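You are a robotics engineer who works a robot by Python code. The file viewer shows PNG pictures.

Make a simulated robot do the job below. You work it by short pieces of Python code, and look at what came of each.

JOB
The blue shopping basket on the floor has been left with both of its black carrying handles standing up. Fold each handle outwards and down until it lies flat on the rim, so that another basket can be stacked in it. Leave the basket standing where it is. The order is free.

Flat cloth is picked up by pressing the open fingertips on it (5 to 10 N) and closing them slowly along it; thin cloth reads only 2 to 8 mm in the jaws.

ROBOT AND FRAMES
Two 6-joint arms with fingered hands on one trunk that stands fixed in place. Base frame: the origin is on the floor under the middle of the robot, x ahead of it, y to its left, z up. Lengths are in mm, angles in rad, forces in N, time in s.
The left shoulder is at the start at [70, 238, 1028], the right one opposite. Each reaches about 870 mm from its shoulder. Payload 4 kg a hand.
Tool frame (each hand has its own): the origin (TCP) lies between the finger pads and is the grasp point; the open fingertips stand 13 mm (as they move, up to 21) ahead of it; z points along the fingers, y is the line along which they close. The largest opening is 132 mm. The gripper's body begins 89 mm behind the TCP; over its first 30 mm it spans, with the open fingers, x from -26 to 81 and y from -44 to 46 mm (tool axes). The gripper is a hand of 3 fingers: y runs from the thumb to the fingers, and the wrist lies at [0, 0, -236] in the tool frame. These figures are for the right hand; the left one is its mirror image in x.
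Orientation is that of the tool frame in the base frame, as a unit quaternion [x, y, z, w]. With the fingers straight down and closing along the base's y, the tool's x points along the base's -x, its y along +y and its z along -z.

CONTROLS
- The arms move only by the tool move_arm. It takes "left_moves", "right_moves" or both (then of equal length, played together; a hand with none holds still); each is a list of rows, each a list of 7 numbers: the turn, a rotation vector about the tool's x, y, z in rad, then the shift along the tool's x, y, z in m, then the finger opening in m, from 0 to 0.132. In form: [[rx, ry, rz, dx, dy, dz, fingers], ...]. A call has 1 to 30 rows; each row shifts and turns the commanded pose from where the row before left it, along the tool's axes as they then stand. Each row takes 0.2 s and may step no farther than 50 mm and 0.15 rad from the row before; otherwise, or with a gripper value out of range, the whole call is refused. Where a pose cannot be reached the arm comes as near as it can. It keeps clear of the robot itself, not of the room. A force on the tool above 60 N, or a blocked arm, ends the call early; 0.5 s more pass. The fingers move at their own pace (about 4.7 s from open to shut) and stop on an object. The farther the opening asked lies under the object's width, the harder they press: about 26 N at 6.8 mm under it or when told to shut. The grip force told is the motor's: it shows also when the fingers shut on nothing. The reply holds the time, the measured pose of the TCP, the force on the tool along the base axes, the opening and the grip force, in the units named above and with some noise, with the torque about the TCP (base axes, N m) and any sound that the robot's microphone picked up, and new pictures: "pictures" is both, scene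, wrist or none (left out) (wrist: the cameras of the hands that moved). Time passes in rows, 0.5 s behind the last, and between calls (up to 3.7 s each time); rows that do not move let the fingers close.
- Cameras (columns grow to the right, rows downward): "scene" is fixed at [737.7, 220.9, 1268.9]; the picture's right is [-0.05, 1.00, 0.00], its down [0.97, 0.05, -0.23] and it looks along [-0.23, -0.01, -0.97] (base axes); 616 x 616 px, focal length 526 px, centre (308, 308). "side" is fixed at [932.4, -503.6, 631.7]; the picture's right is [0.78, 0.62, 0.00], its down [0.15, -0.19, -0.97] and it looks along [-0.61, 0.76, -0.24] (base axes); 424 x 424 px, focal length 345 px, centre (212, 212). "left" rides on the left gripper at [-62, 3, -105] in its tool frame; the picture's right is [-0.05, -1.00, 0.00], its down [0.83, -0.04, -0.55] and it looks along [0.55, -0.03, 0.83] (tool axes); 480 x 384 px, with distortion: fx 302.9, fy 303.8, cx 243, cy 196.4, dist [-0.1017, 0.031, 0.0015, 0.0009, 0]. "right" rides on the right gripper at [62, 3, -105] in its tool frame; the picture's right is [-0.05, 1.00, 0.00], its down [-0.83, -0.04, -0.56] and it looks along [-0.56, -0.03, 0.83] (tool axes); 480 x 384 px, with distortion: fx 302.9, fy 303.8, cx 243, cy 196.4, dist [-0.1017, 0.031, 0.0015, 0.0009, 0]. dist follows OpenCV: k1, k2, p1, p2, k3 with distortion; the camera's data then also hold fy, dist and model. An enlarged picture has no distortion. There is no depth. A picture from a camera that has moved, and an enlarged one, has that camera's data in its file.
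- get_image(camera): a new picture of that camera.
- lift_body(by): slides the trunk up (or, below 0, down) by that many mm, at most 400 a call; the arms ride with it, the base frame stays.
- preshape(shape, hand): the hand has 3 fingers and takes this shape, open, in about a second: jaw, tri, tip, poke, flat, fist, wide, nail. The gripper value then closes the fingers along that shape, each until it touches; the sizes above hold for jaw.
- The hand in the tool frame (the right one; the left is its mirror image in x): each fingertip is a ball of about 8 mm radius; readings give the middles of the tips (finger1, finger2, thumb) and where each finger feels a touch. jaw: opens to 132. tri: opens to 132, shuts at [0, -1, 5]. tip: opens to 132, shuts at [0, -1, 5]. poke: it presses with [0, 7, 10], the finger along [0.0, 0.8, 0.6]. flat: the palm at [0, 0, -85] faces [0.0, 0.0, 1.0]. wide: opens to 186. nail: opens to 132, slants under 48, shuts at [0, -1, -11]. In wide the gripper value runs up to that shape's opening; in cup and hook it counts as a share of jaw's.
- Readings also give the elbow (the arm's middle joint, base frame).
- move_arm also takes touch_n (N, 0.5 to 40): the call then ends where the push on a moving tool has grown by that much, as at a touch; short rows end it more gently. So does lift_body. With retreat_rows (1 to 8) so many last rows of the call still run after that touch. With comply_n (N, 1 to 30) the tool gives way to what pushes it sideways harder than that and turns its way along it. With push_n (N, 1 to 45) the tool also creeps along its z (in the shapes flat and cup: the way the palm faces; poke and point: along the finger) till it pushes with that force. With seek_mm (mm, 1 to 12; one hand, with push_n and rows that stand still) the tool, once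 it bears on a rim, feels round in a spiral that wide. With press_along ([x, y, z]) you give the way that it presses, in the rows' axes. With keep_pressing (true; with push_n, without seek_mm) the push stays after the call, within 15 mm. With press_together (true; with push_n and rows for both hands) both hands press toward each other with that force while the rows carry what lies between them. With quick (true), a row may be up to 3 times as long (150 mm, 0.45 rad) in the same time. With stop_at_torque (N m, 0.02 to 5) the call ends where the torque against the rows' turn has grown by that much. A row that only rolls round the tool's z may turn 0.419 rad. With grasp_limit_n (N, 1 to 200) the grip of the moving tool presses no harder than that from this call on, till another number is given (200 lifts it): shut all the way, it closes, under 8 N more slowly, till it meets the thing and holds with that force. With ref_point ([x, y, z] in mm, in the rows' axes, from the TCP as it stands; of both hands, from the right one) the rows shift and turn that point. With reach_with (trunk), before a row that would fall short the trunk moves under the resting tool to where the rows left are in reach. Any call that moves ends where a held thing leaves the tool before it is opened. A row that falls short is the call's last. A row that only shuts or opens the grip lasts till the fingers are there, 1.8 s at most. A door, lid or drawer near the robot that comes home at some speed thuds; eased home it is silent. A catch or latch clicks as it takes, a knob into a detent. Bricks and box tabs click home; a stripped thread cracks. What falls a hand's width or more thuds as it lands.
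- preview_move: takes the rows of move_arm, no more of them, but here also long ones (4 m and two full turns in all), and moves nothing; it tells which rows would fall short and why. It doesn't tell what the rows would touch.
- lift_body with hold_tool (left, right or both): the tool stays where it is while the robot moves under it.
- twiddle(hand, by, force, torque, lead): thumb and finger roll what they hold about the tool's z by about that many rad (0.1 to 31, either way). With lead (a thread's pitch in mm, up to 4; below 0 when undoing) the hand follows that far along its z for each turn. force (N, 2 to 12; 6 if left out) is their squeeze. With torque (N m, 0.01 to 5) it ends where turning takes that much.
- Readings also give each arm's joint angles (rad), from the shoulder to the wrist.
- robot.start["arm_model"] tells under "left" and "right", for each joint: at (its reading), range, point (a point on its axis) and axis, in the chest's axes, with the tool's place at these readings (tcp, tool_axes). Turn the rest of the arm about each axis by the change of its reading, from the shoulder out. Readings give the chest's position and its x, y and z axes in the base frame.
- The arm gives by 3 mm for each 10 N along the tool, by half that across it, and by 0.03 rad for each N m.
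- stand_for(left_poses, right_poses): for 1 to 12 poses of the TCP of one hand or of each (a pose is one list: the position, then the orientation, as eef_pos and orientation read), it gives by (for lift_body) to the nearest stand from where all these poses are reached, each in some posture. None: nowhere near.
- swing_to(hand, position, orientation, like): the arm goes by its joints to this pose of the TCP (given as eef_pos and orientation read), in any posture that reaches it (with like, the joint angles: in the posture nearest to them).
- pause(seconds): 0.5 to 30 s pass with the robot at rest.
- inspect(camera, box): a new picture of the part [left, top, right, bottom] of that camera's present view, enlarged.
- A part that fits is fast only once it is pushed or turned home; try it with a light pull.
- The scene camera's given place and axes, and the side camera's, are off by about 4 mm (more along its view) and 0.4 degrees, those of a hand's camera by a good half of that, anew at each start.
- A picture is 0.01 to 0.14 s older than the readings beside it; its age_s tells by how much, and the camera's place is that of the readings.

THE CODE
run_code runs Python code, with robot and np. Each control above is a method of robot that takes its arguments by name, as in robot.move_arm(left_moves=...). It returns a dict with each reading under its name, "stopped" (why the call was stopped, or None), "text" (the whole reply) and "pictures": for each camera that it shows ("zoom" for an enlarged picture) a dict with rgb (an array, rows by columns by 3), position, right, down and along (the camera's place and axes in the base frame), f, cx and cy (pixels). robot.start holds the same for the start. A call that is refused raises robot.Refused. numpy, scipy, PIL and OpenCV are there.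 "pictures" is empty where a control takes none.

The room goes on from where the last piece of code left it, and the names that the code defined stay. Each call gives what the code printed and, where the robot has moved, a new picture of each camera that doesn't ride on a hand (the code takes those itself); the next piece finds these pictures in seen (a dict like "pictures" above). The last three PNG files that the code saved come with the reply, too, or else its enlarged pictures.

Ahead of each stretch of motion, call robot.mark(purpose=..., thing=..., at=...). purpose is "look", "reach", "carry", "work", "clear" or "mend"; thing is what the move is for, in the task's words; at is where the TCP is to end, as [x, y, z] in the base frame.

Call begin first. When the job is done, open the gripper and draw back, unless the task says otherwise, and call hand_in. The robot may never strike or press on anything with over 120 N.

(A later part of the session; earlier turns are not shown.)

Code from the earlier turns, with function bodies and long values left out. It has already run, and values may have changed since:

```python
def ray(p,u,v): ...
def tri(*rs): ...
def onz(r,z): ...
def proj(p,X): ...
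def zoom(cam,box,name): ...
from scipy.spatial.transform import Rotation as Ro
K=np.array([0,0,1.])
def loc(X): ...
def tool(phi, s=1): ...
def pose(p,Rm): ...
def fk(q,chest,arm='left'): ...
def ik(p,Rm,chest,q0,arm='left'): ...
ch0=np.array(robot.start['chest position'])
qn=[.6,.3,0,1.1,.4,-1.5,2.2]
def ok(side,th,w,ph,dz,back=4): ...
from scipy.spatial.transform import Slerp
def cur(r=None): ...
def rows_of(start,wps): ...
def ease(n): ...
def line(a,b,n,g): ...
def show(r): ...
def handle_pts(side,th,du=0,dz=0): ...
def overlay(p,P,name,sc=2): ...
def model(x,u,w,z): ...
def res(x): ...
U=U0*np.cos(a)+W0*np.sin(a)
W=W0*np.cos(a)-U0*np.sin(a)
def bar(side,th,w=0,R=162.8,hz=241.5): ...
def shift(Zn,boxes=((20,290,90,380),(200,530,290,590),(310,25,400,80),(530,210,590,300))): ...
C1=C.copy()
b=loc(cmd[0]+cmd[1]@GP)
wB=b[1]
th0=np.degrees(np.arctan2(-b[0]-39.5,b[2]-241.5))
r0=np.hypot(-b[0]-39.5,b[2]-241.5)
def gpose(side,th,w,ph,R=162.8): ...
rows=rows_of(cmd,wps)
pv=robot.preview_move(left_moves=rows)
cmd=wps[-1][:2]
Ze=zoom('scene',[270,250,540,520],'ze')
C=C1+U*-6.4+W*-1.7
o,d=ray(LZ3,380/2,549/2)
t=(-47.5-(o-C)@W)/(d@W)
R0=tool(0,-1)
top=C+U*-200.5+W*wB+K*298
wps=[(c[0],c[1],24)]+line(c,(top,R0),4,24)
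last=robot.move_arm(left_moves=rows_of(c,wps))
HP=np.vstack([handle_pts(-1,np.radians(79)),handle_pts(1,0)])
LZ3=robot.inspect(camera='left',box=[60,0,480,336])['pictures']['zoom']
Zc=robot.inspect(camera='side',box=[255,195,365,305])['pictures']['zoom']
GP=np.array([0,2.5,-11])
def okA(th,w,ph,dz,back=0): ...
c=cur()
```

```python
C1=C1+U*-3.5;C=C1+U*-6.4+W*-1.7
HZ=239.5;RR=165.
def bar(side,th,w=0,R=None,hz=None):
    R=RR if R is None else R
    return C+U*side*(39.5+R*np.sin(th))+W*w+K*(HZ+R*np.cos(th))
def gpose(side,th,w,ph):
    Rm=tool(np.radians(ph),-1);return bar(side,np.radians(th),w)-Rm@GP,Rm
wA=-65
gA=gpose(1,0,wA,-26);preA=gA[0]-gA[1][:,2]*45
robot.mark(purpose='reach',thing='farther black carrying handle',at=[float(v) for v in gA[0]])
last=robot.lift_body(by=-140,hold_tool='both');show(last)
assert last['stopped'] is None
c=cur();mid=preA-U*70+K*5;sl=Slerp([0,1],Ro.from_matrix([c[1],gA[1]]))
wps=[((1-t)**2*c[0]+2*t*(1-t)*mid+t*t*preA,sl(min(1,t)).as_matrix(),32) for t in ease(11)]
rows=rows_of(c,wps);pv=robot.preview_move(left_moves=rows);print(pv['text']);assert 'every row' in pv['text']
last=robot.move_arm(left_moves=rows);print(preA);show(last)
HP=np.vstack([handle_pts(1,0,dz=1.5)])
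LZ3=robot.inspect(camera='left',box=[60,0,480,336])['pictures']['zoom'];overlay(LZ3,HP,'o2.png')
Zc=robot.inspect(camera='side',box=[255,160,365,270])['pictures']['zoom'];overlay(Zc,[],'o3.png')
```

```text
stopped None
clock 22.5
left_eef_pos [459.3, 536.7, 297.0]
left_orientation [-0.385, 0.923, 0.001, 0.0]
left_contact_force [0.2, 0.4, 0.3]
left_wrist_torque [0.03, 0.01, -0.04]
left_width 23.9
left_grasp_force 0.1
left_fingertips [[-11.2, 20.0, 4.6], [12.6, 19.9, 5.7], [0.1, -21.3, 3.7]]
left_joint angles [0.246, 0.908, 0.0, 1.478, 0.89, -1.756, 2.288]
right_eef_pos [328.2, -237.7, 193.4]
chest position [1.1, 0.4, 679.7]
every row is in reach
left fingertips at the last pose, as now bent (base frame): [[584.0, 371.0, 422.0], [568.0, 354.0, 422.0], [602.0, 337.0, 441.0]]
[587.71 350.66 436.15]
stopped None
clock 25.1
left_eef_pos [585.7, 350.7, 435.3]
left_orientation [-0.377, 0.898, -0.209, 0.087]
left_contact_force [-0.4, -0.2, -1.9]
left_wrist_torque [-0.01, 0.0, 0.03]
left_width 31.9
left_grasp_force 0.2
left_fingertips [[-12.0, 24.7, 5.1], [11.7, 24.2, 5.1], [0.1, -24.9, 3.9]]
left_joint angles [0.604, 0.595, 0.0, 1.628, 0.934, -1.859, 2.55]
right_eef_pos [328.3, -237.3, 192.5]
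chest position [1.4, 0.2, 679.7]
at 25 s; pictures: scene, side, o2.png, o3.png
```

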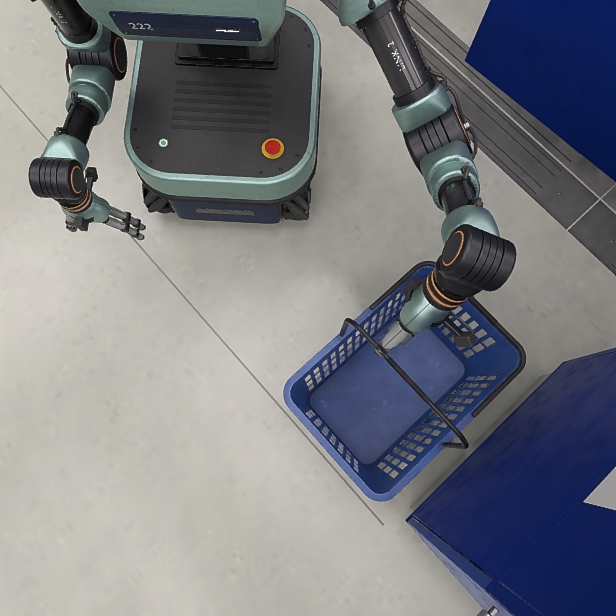

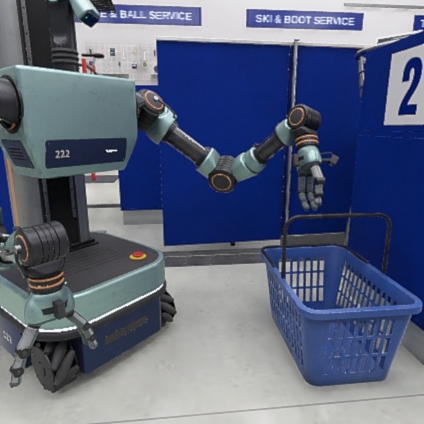

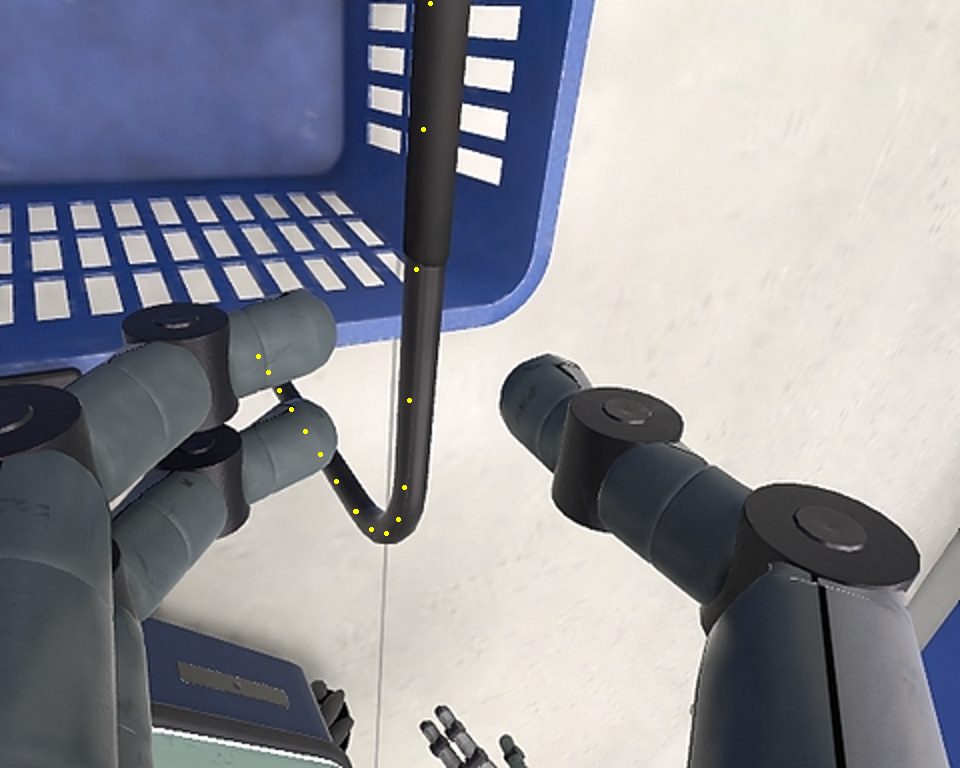

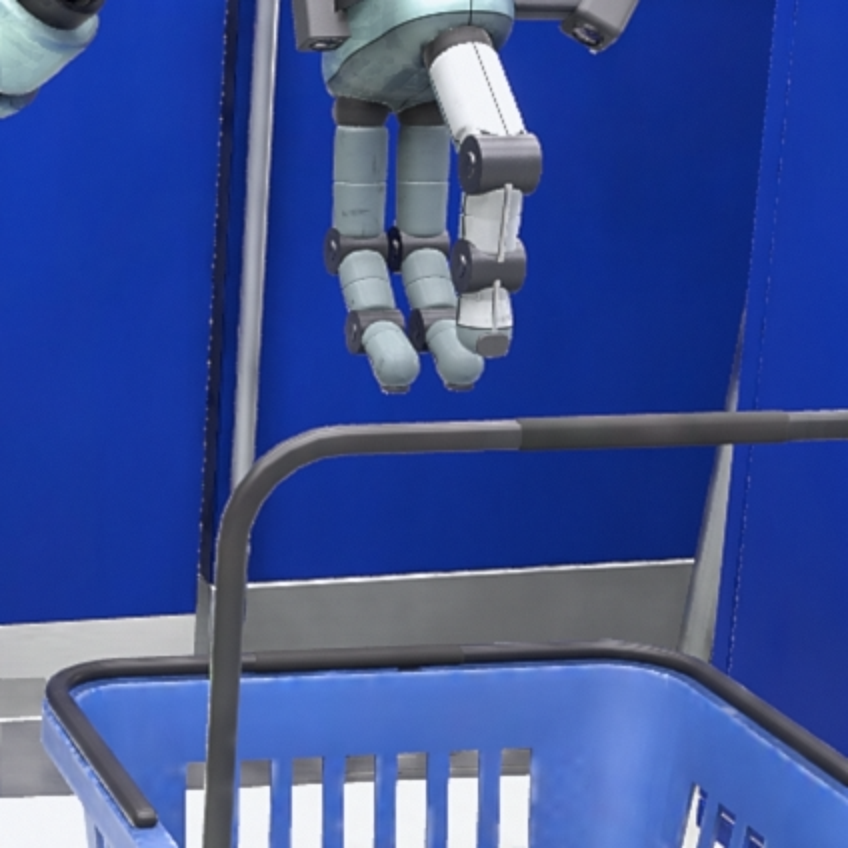

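```python
p,Rm=cur()
def intool(u,v,x):
    o,d=ray(LZ3,u/2,v/2);o=o+LZ3['down']*2.6;o=Rm.T@(o-p);d=Rm.T@d;t=(x-o[0])/d[0];X=o+d*t
    return X,(d*t)@(Rm.T@LZ3['along'])/(2*LZ3['f'])
for n,a,wd in (('f distal',(276,322,-22.5),100),('f mid',(99,412,-23.5),158),('t distal',(509,405,-12),108),('t mid',(710,508,-13),160)):
    X,s=intool(*a);print(n,X,'r',s*wd/2)
```

```text
f distal [-22.5   22.43 -13.44] r 7.596946384485719
f mid [-23.5   36.55 -43.49] r 8.806675326078322
t distal [-12.   -14.08 -17.23] r 8.51745741807235
t mid [-13.   -36.   -42.95] r 9.957147902830519
at 25 s; pictures: none, as the robot has not moved
```

```python
C1=C1+U*2;C=C1+U*-6.4+W*-1.7
GP=np.array([0,3.5,-18])
gA=gpose(1,0,wA,-22);c=cur()
wps=line(c,gA,5,26)+[(gA[0],gA[1],0)]
rows=rows_of(c,wps);pv=robot.preview_move(left_moves=rows);print(pv['text']);assert 'every row' in pv['text']
robot.mark(purpose='reach',thing='farther black carrying handle',at=[float(v) for v in gA[0]])
last=robot.move_arm(left_moves=rows);print(gA[0]);show(last);print(last.get('left_touch'))
assert last['stopped'] is None
phA=lambda t:-22+5*min(1,t/20)
robot.mark(purpose='work',thing='farther black carrying handle',at=[float(v) for v in gpose(1,78.5,wA,-17)[0]])
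wps=[(*gpose(1,t,wA,phA(t)),0) for t in np.linspace(0,15,10)[1:]]
last=robot.move_arm(left_moves=rows_of(cur(),wps),touch_n=5);print(wps[-1][0]);print(last['text'])
HP=np.vstack([handle_pts(1,np.radians(12),dz=1.5)])
LZ3=robot.inspect(camera='left',box=[60,0,480,336])['pictures']['zoom'];overlay(LZ3,HP,'o2.png')
Ze=zoom('scene',[270,250,540,520],'ze');print(shift(Ze))
```

```text
every row is in reach
left fingertips at the last pose, as now bent (base frame): [[601.0, 357.0, 376.0], [584.0, 340.0, 376.0], [624.0, 317.0, 395.0]]
[605.26 333.36 389.12]
stopped None
clock 28.2
left_eef_pos [607.3, 335.0, 389.2]
left_orientation [-0.379, 0.906, -0.174, 0.074]
left_contact_force [-0.1, -0.4, 0.2]
left_wrist_torque [-0.01, -0.03, 0.0]
left_width 0.0
left_grasp_force 3.1
left_fingertips [[-12.0, 4.3, 4.6], [11.5, 2.5, 4.2], [0.2, -4.8, 3.1]]
left_joint angles [0.625, 0.442, 0.0, 1.515, 0.709, -1.859, 2.452]
right_eef_pos [328.3, -237.4, 192.4]
chest position [1.5, 0.1, 679.7]
None
[634.93 304.09 382.88]
clock: 30.5
left_eef_pos: [634.4, 303.3, 382.8]
left_orientation: [-0.379, 0.911, -0.149, 0.063]
left_contact_force: [1.1, 0.8, -0.3]
left_wrist_torque: [-0.02, -0.01, 0.03]
left_width: 0.0
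left_grasp_force: 3.4
left_shape: jaw
left_fingertips: [[-11.5, 4.6, 4.8], [11.5, 2.5, 4.2], [-0.4, -6.4, 2.4]]
left_joint angles: [0.726, 0.293, 0.0, 1.386, 0.508, -1.885, 2.403]
left_elbow: [296.9, 329.4, 468.9]
right_eef_pos: [328.3, -237.4, 192.4]
right_orientation: [-0.001, 1.0, -0.001, -0.001]
right_contact_force: [0.3, 0.1, 0.0]
right_wrist_torque: [0.01, -0.01, -0.04]
right_width: 131.9
right_grasp_force: 0.1
right_shape: jaw
right_fingertips: [[11.7, 73.5, 5.3], [-11.7, 74.5, 4.4], [0.2, -74.9, 3.9]]
right_joint angles: [-0.253, -0.003, 0.0, 2.14, -0.003, -1.885, -1.573]
right_elbow: [19.1, -238.4, 360.2]
left joints allow a turn about the tool's z of: [5.411, -0.524]
trunk travel left (down, up): [-124.0, 816.0]
chest position: [1.6, -0.0, 679.7]
chest axes: [[1.0, 0.0, -0.0022], [0.0, 1.0, -0.0004], [0.0022, 0.0004, 1.0]]
[[ -6.05  -1.69   0.97]
 [ -6.52  -1.46   0.96]
 [-25.28  -1.01   0.34]
 [ -8.58  -2.06   0.87]]
at 30 s; pictures: scene, side, o2.png, ze.png
```

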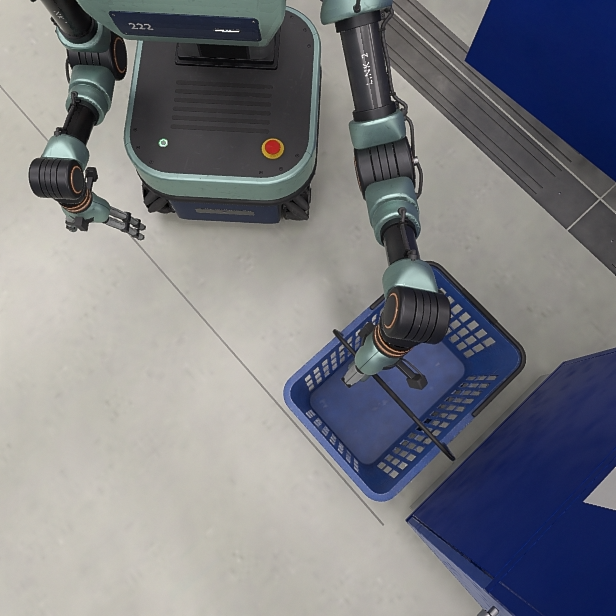

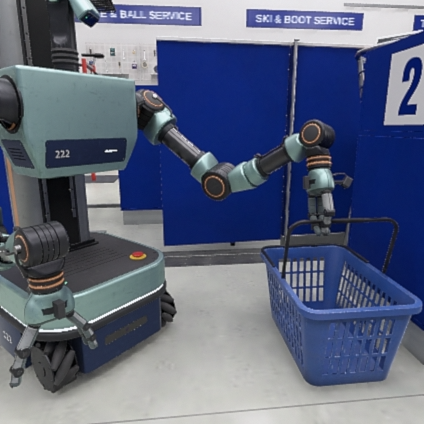

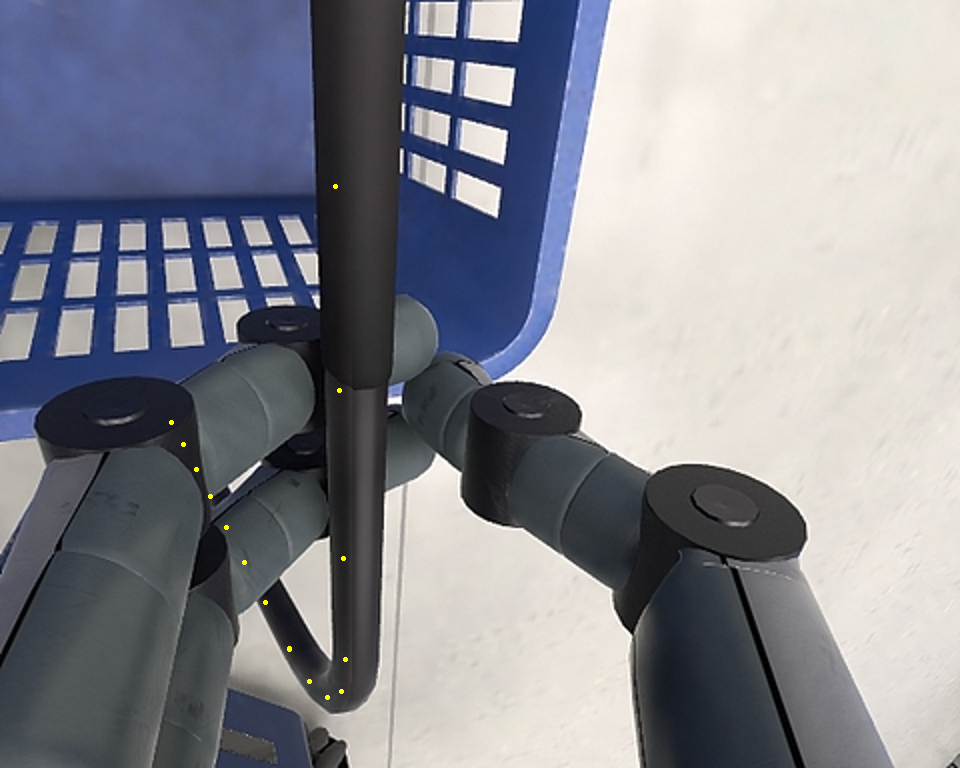

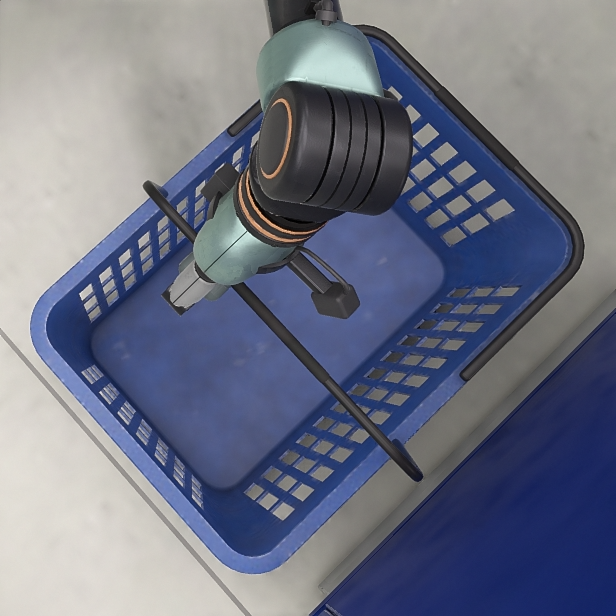

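```python
wps=[(*gpose(1,15+63.5*t,wA,-18.25+1.25*t),0) for t in ease(16)]
rows=rows_of(cur(),wps);pv=robot.preview_move(left_moves=rows);print(pv['text']);assert 'every row' in pv['text']
last=robot.move_arm(left_moves=rows);print(wps[-1][0]);print(last['text'])
HP=np.vstack([handle_pts(1,np.radians(81),dz=1.5)])
LZ3=robot.inspect(camera='left',box=[60,0,480,336])['pictures']['zoom'];overlay(LZ3,HP,'o2.png')
Zc=robot.inspect(camera='side',box=[264,215,424,375])['pictures']['zoom'];overlay(Zc,[],'o3.png')
```

```text
every row is in reach
left fingertips at the last pose, as now bent (base frame): [[725.0, 232.0, 250.0], [710.0, 213.0, 250.0], [724.0, 216.0, 255.0]]
[719.4  220.79 256.21]
clock: 34.2
left_eef_pos: [719.3, 221.4, 256.2]
left_orientation: [-0.382, 0.912, -0.136, 0.056]
left_contact_force: [0.6, -0.4, 0.5]
left_wrist_torque: [0.03, 0.01, 0.0]
left_width: 0.0
left_grasp_force: 3.2
left_shape: jaw
left_fingertips: [[-11.5, 4.6, 4.8], [11.5, 2.5, 4.2], [-0.4, -6.4, 2.4]]
left_joint angles: [1.012, 0.052, 0.0, 0.494, 0.251, -1.309, 2.281]
left_elbow: [354.7, 253.4, 534.0]
right_eef_pos: [328.3, -237.4, 192.3]
right_orientation: [-0.001, 1.0, -0.001, -0.001]
right_contact_force: [1.0, -0.3, 0.0]
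right_wrist_torque: [0.0, 0.04, 0.03]
right_width: 131.9
right_grasp_force: 0.1
right_shape: jaw
right_fingertips: [[11.7, 73.5, 5.3], [-11.7, 74.5, 4.4], [0.2, -74.9, 3.9]]
right_joint angles: [-0.255, -0.003, 0.0, 2.14, -0.003, -1.885, -1.573]
right_elbow: [19.1, -238.4, 360.2]
left joints allow a turn about the tool's z of: [5.236, -0.698]
trunk travel left (down, up): [-124.0, 816.0]
chest position: [1.9, 0.6, 676.4]
chest axes: [[1.0, 0.0, -0.0025], [0.0, 1.0, -0.0001], [0.0025, 0.0001, 1.0]]
at 34 s; pictures: scene, side, o2.png, o3.png
```

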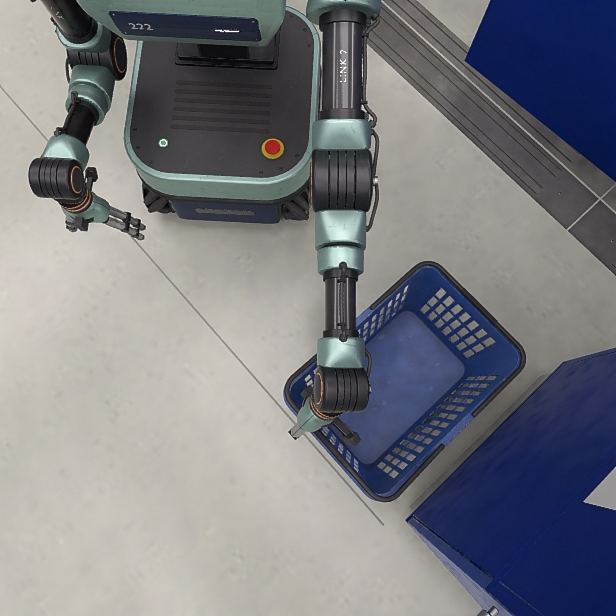

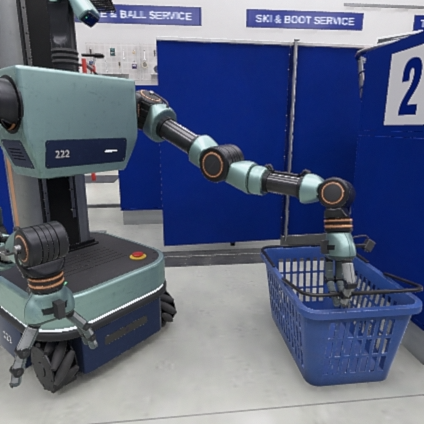

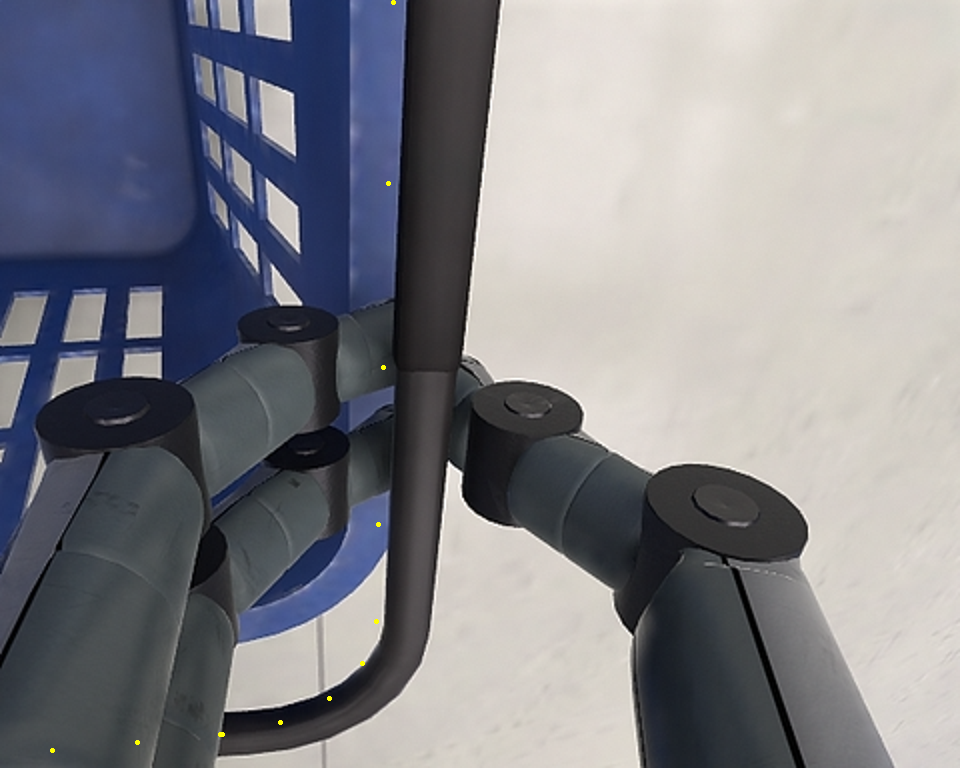

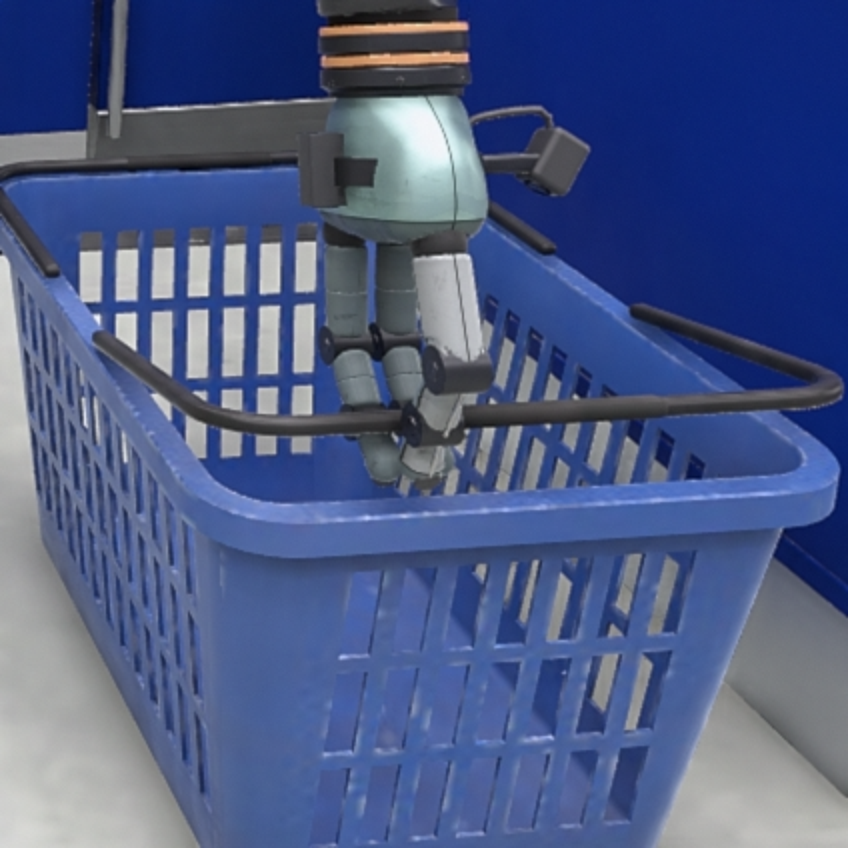

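```python
c=cur();endp=c[0]+K*150-U*25-W*20
robot.mark(purpose='clear',thing='farther black carrying handle',at=[float(v) for v in endp])
last=robot.move_arm(left_moves=[[0,0,0,0,0,0,g_] for g_ in (.006,.012,.018,.024,.030)]);print(last['text'])
LZ3=robot.inspect(camera='left',box=[60,0,480,336])['pictures']['zoom'];overlay(LZ3,[],'o2.png')
Zc=robot.inspect(camera='side',box=[264,215,424,375])['pictures']['zoom'];overlay(Zc,[],'o3.png')
```

```text
clock: 36.5
left_eef_pos: [719.0, 221.5, 256.1]
left_orientation: [-0.382, 0.912, -0.136, 0.056]
left_contact_force: [0.7, -0.4, 0.4]
left_mean force: [0.28, -0.06, -0.03]
left_wrist_torque: [-0.04, 0.02, 0.0]
left_width: 28.6
left_grasp_force: 0.1
left_shape: jaw
left_fingertips: [[-12.3, 23.2, 6.1], [12.4, 23.9, 5.7], [-0.1, -23.8, 3.6]]
left_joint angles: [1.012, 0.052, 0.0, 0.496, 0.251, -1.311, 2.283]
left_elbow: [354.7, 253.4, 534.0]
right_eef_pos: [328.3, -237.4, 192.3]
right_orientation: [-0.001, 1.0, -0.001, -0.001]
right_contact_force: [-0.8, -0.9, 0.5]
right_mean force: [0.11, 0.04, 0.08]
right_wrist_torque: [-0.01, 0.02, 0.0]
right_width: 131.9
right_grasp_force: 0.1
right_shape: jaw
right_fingertips: [[11.7, 73.5, 5.3], [-11.7, 74.5, 4.4], [0.2, -74.9, 3.9]]
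right_joint angles: [-0.255, -0.003, 0.0, 2.14, -0.003, -1.885, -1.573]
right_elbow: [19.1, -238.4, 360.2]
left joints allow a turn about the tool's z of: [5.236, -0.698]
trunk travel left (down, up): [-124.0, 816.0]
chest position: [1.9, 0.6, 676.4]
chest axes: [[1.0, 0.0, -0.0024], [0.0, 1.0, -0.0001], [0.0024, 0.0001, 1.0]]
at 37 s; pictures: scene, side, o2.png, o3.png
```

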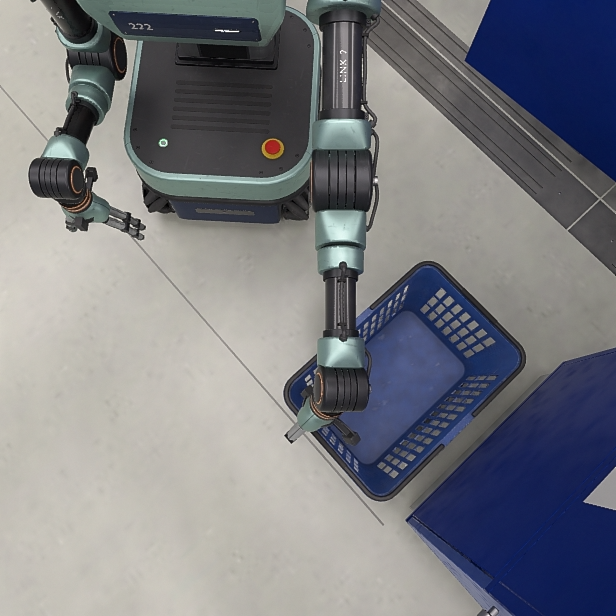

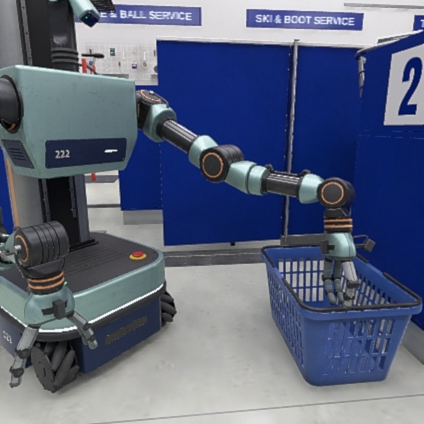

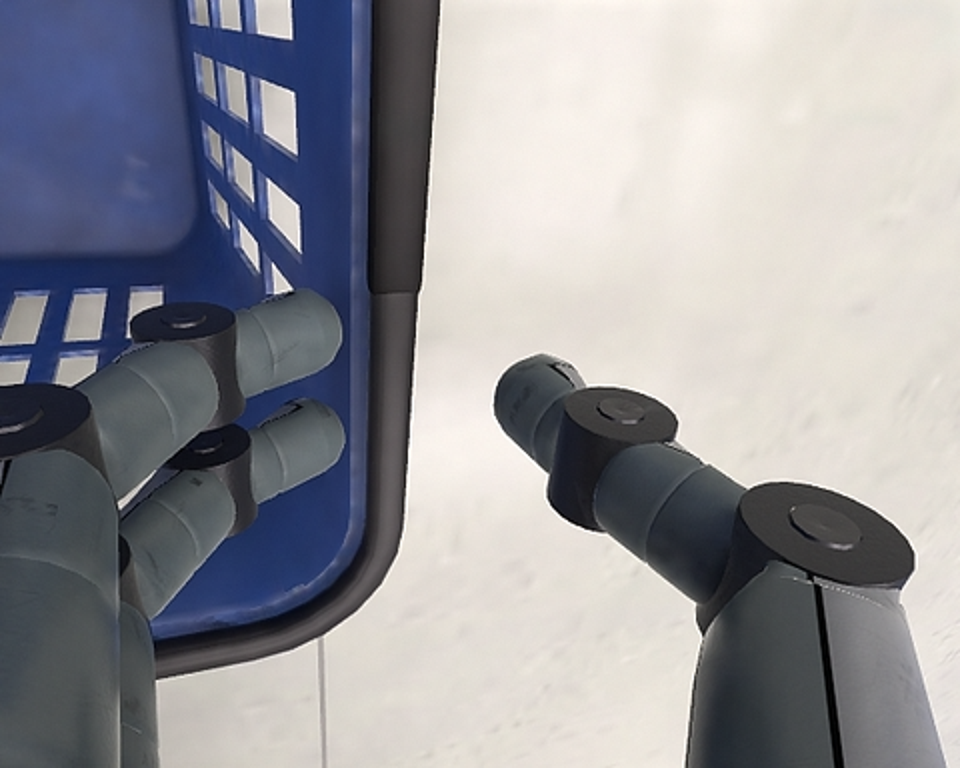

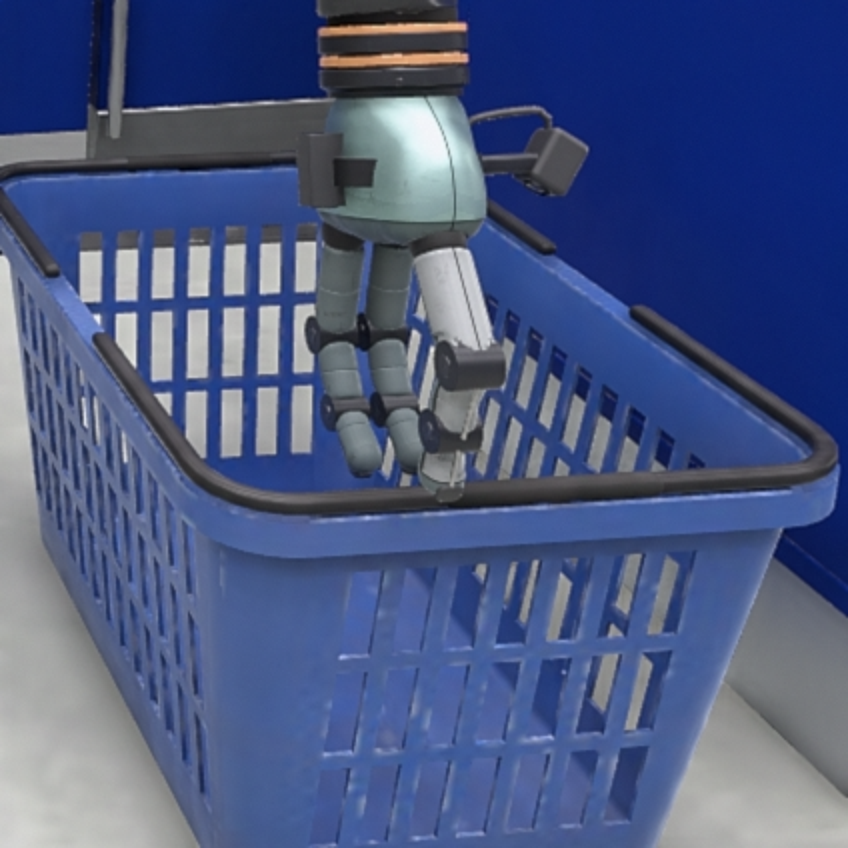

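```python
c=cur();wps=line(c,(endp,c[1]),10,132)
wps=[(p,r,30 if i<1 else 132) for i,(p,r,_) in enumerate(wps)]
rows=rows_of(c,wps);pv=robot.preview_move(left_moves=rows);print(pv['text']);assert 'every row' in pv['text']
last=robot.move_arm(left_moves=rows);show(last)
Ze=zoom('scene',[270,250,540,520],'ze');print(shift(Ze,((70,280,130,335),(235,470,320,530),(430,180,515,255))))
Zc=robot.inspect(camera='side',box=[244,210,424,390])['pictures']['zoom'];overlay(Zc,[],'o3.png')
```

```text
every row is in reach
left fingertips at the last pose, as now bent (base frame): [[682.0, 246.0, 394.0], [665.0, 229.0, 394.0], [705.0, 207.0, 409.0]]
stopped None
clock 39.0
left_eef_pos [688.4, 223.4, 405.6]
left_orientation [-0.382, 0.912, -0.136, 0.056]
left_contact_force [-0.1, 0.6, 0.2]
left_wrist_torque [-0.05, -0.01, -0.05]
left_width 131.8
left_grasp_force 0.0
left_fingertips [[-12.0, 74.1, 5.2], [12.5, 73.9, 5.3], [0.1, -75.0, 5.0]]
left_joint angles [0.937, 0.07, 0.0, 1.119, 0.269, -1.843, 2.412]
right_eef_pos [328.3, -237.4, 192.3]
chest position [1.8, 0.6, 676.4]
[[-7.58 11.76  0.08]
 [-6.12 -1.68  0.93]
 [-5.87 -2.12  0.97]]
at 39 s; pictures: scene, side, ze.png, o3.png
```

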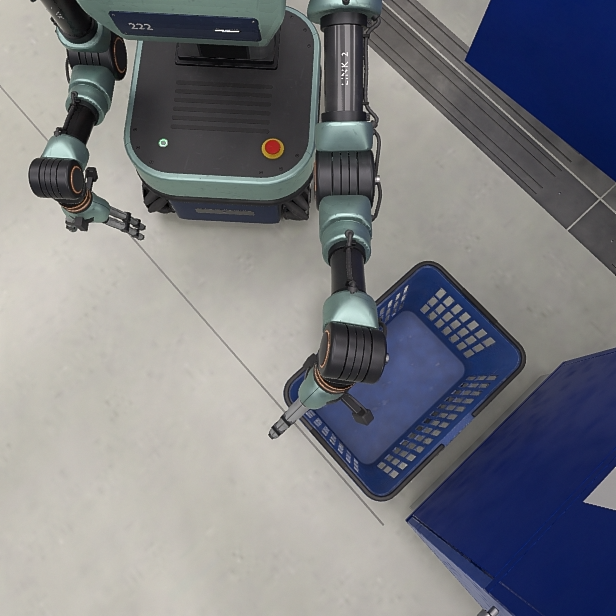

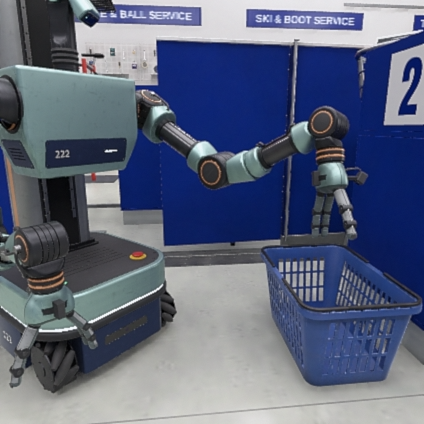

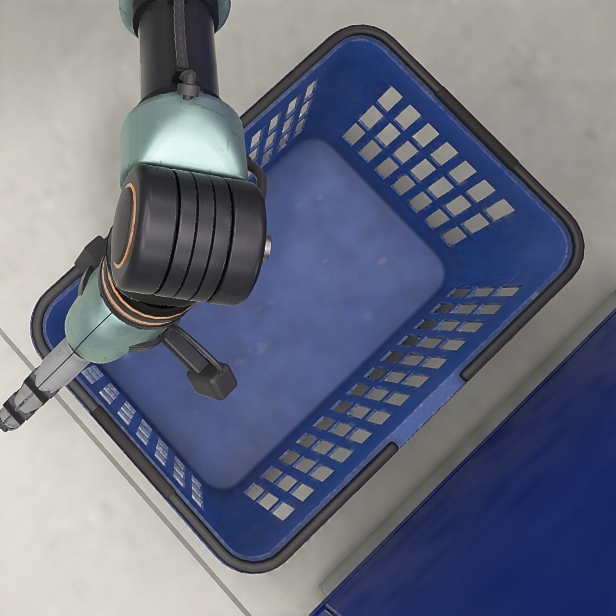

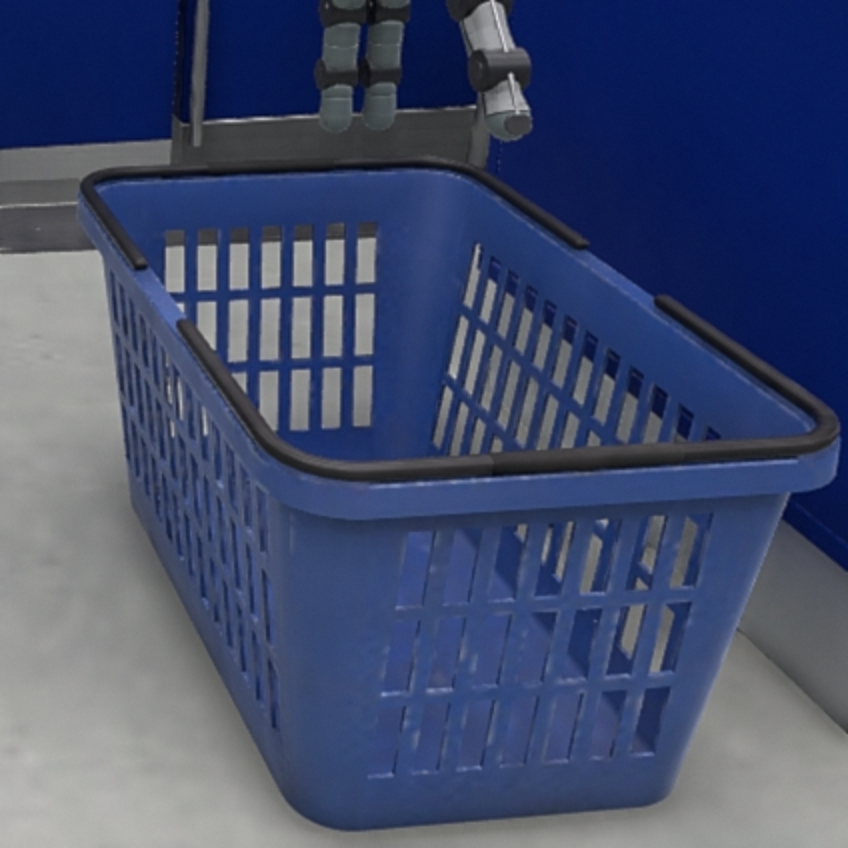

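Request:
hand_in()

```text
Handed in.
```

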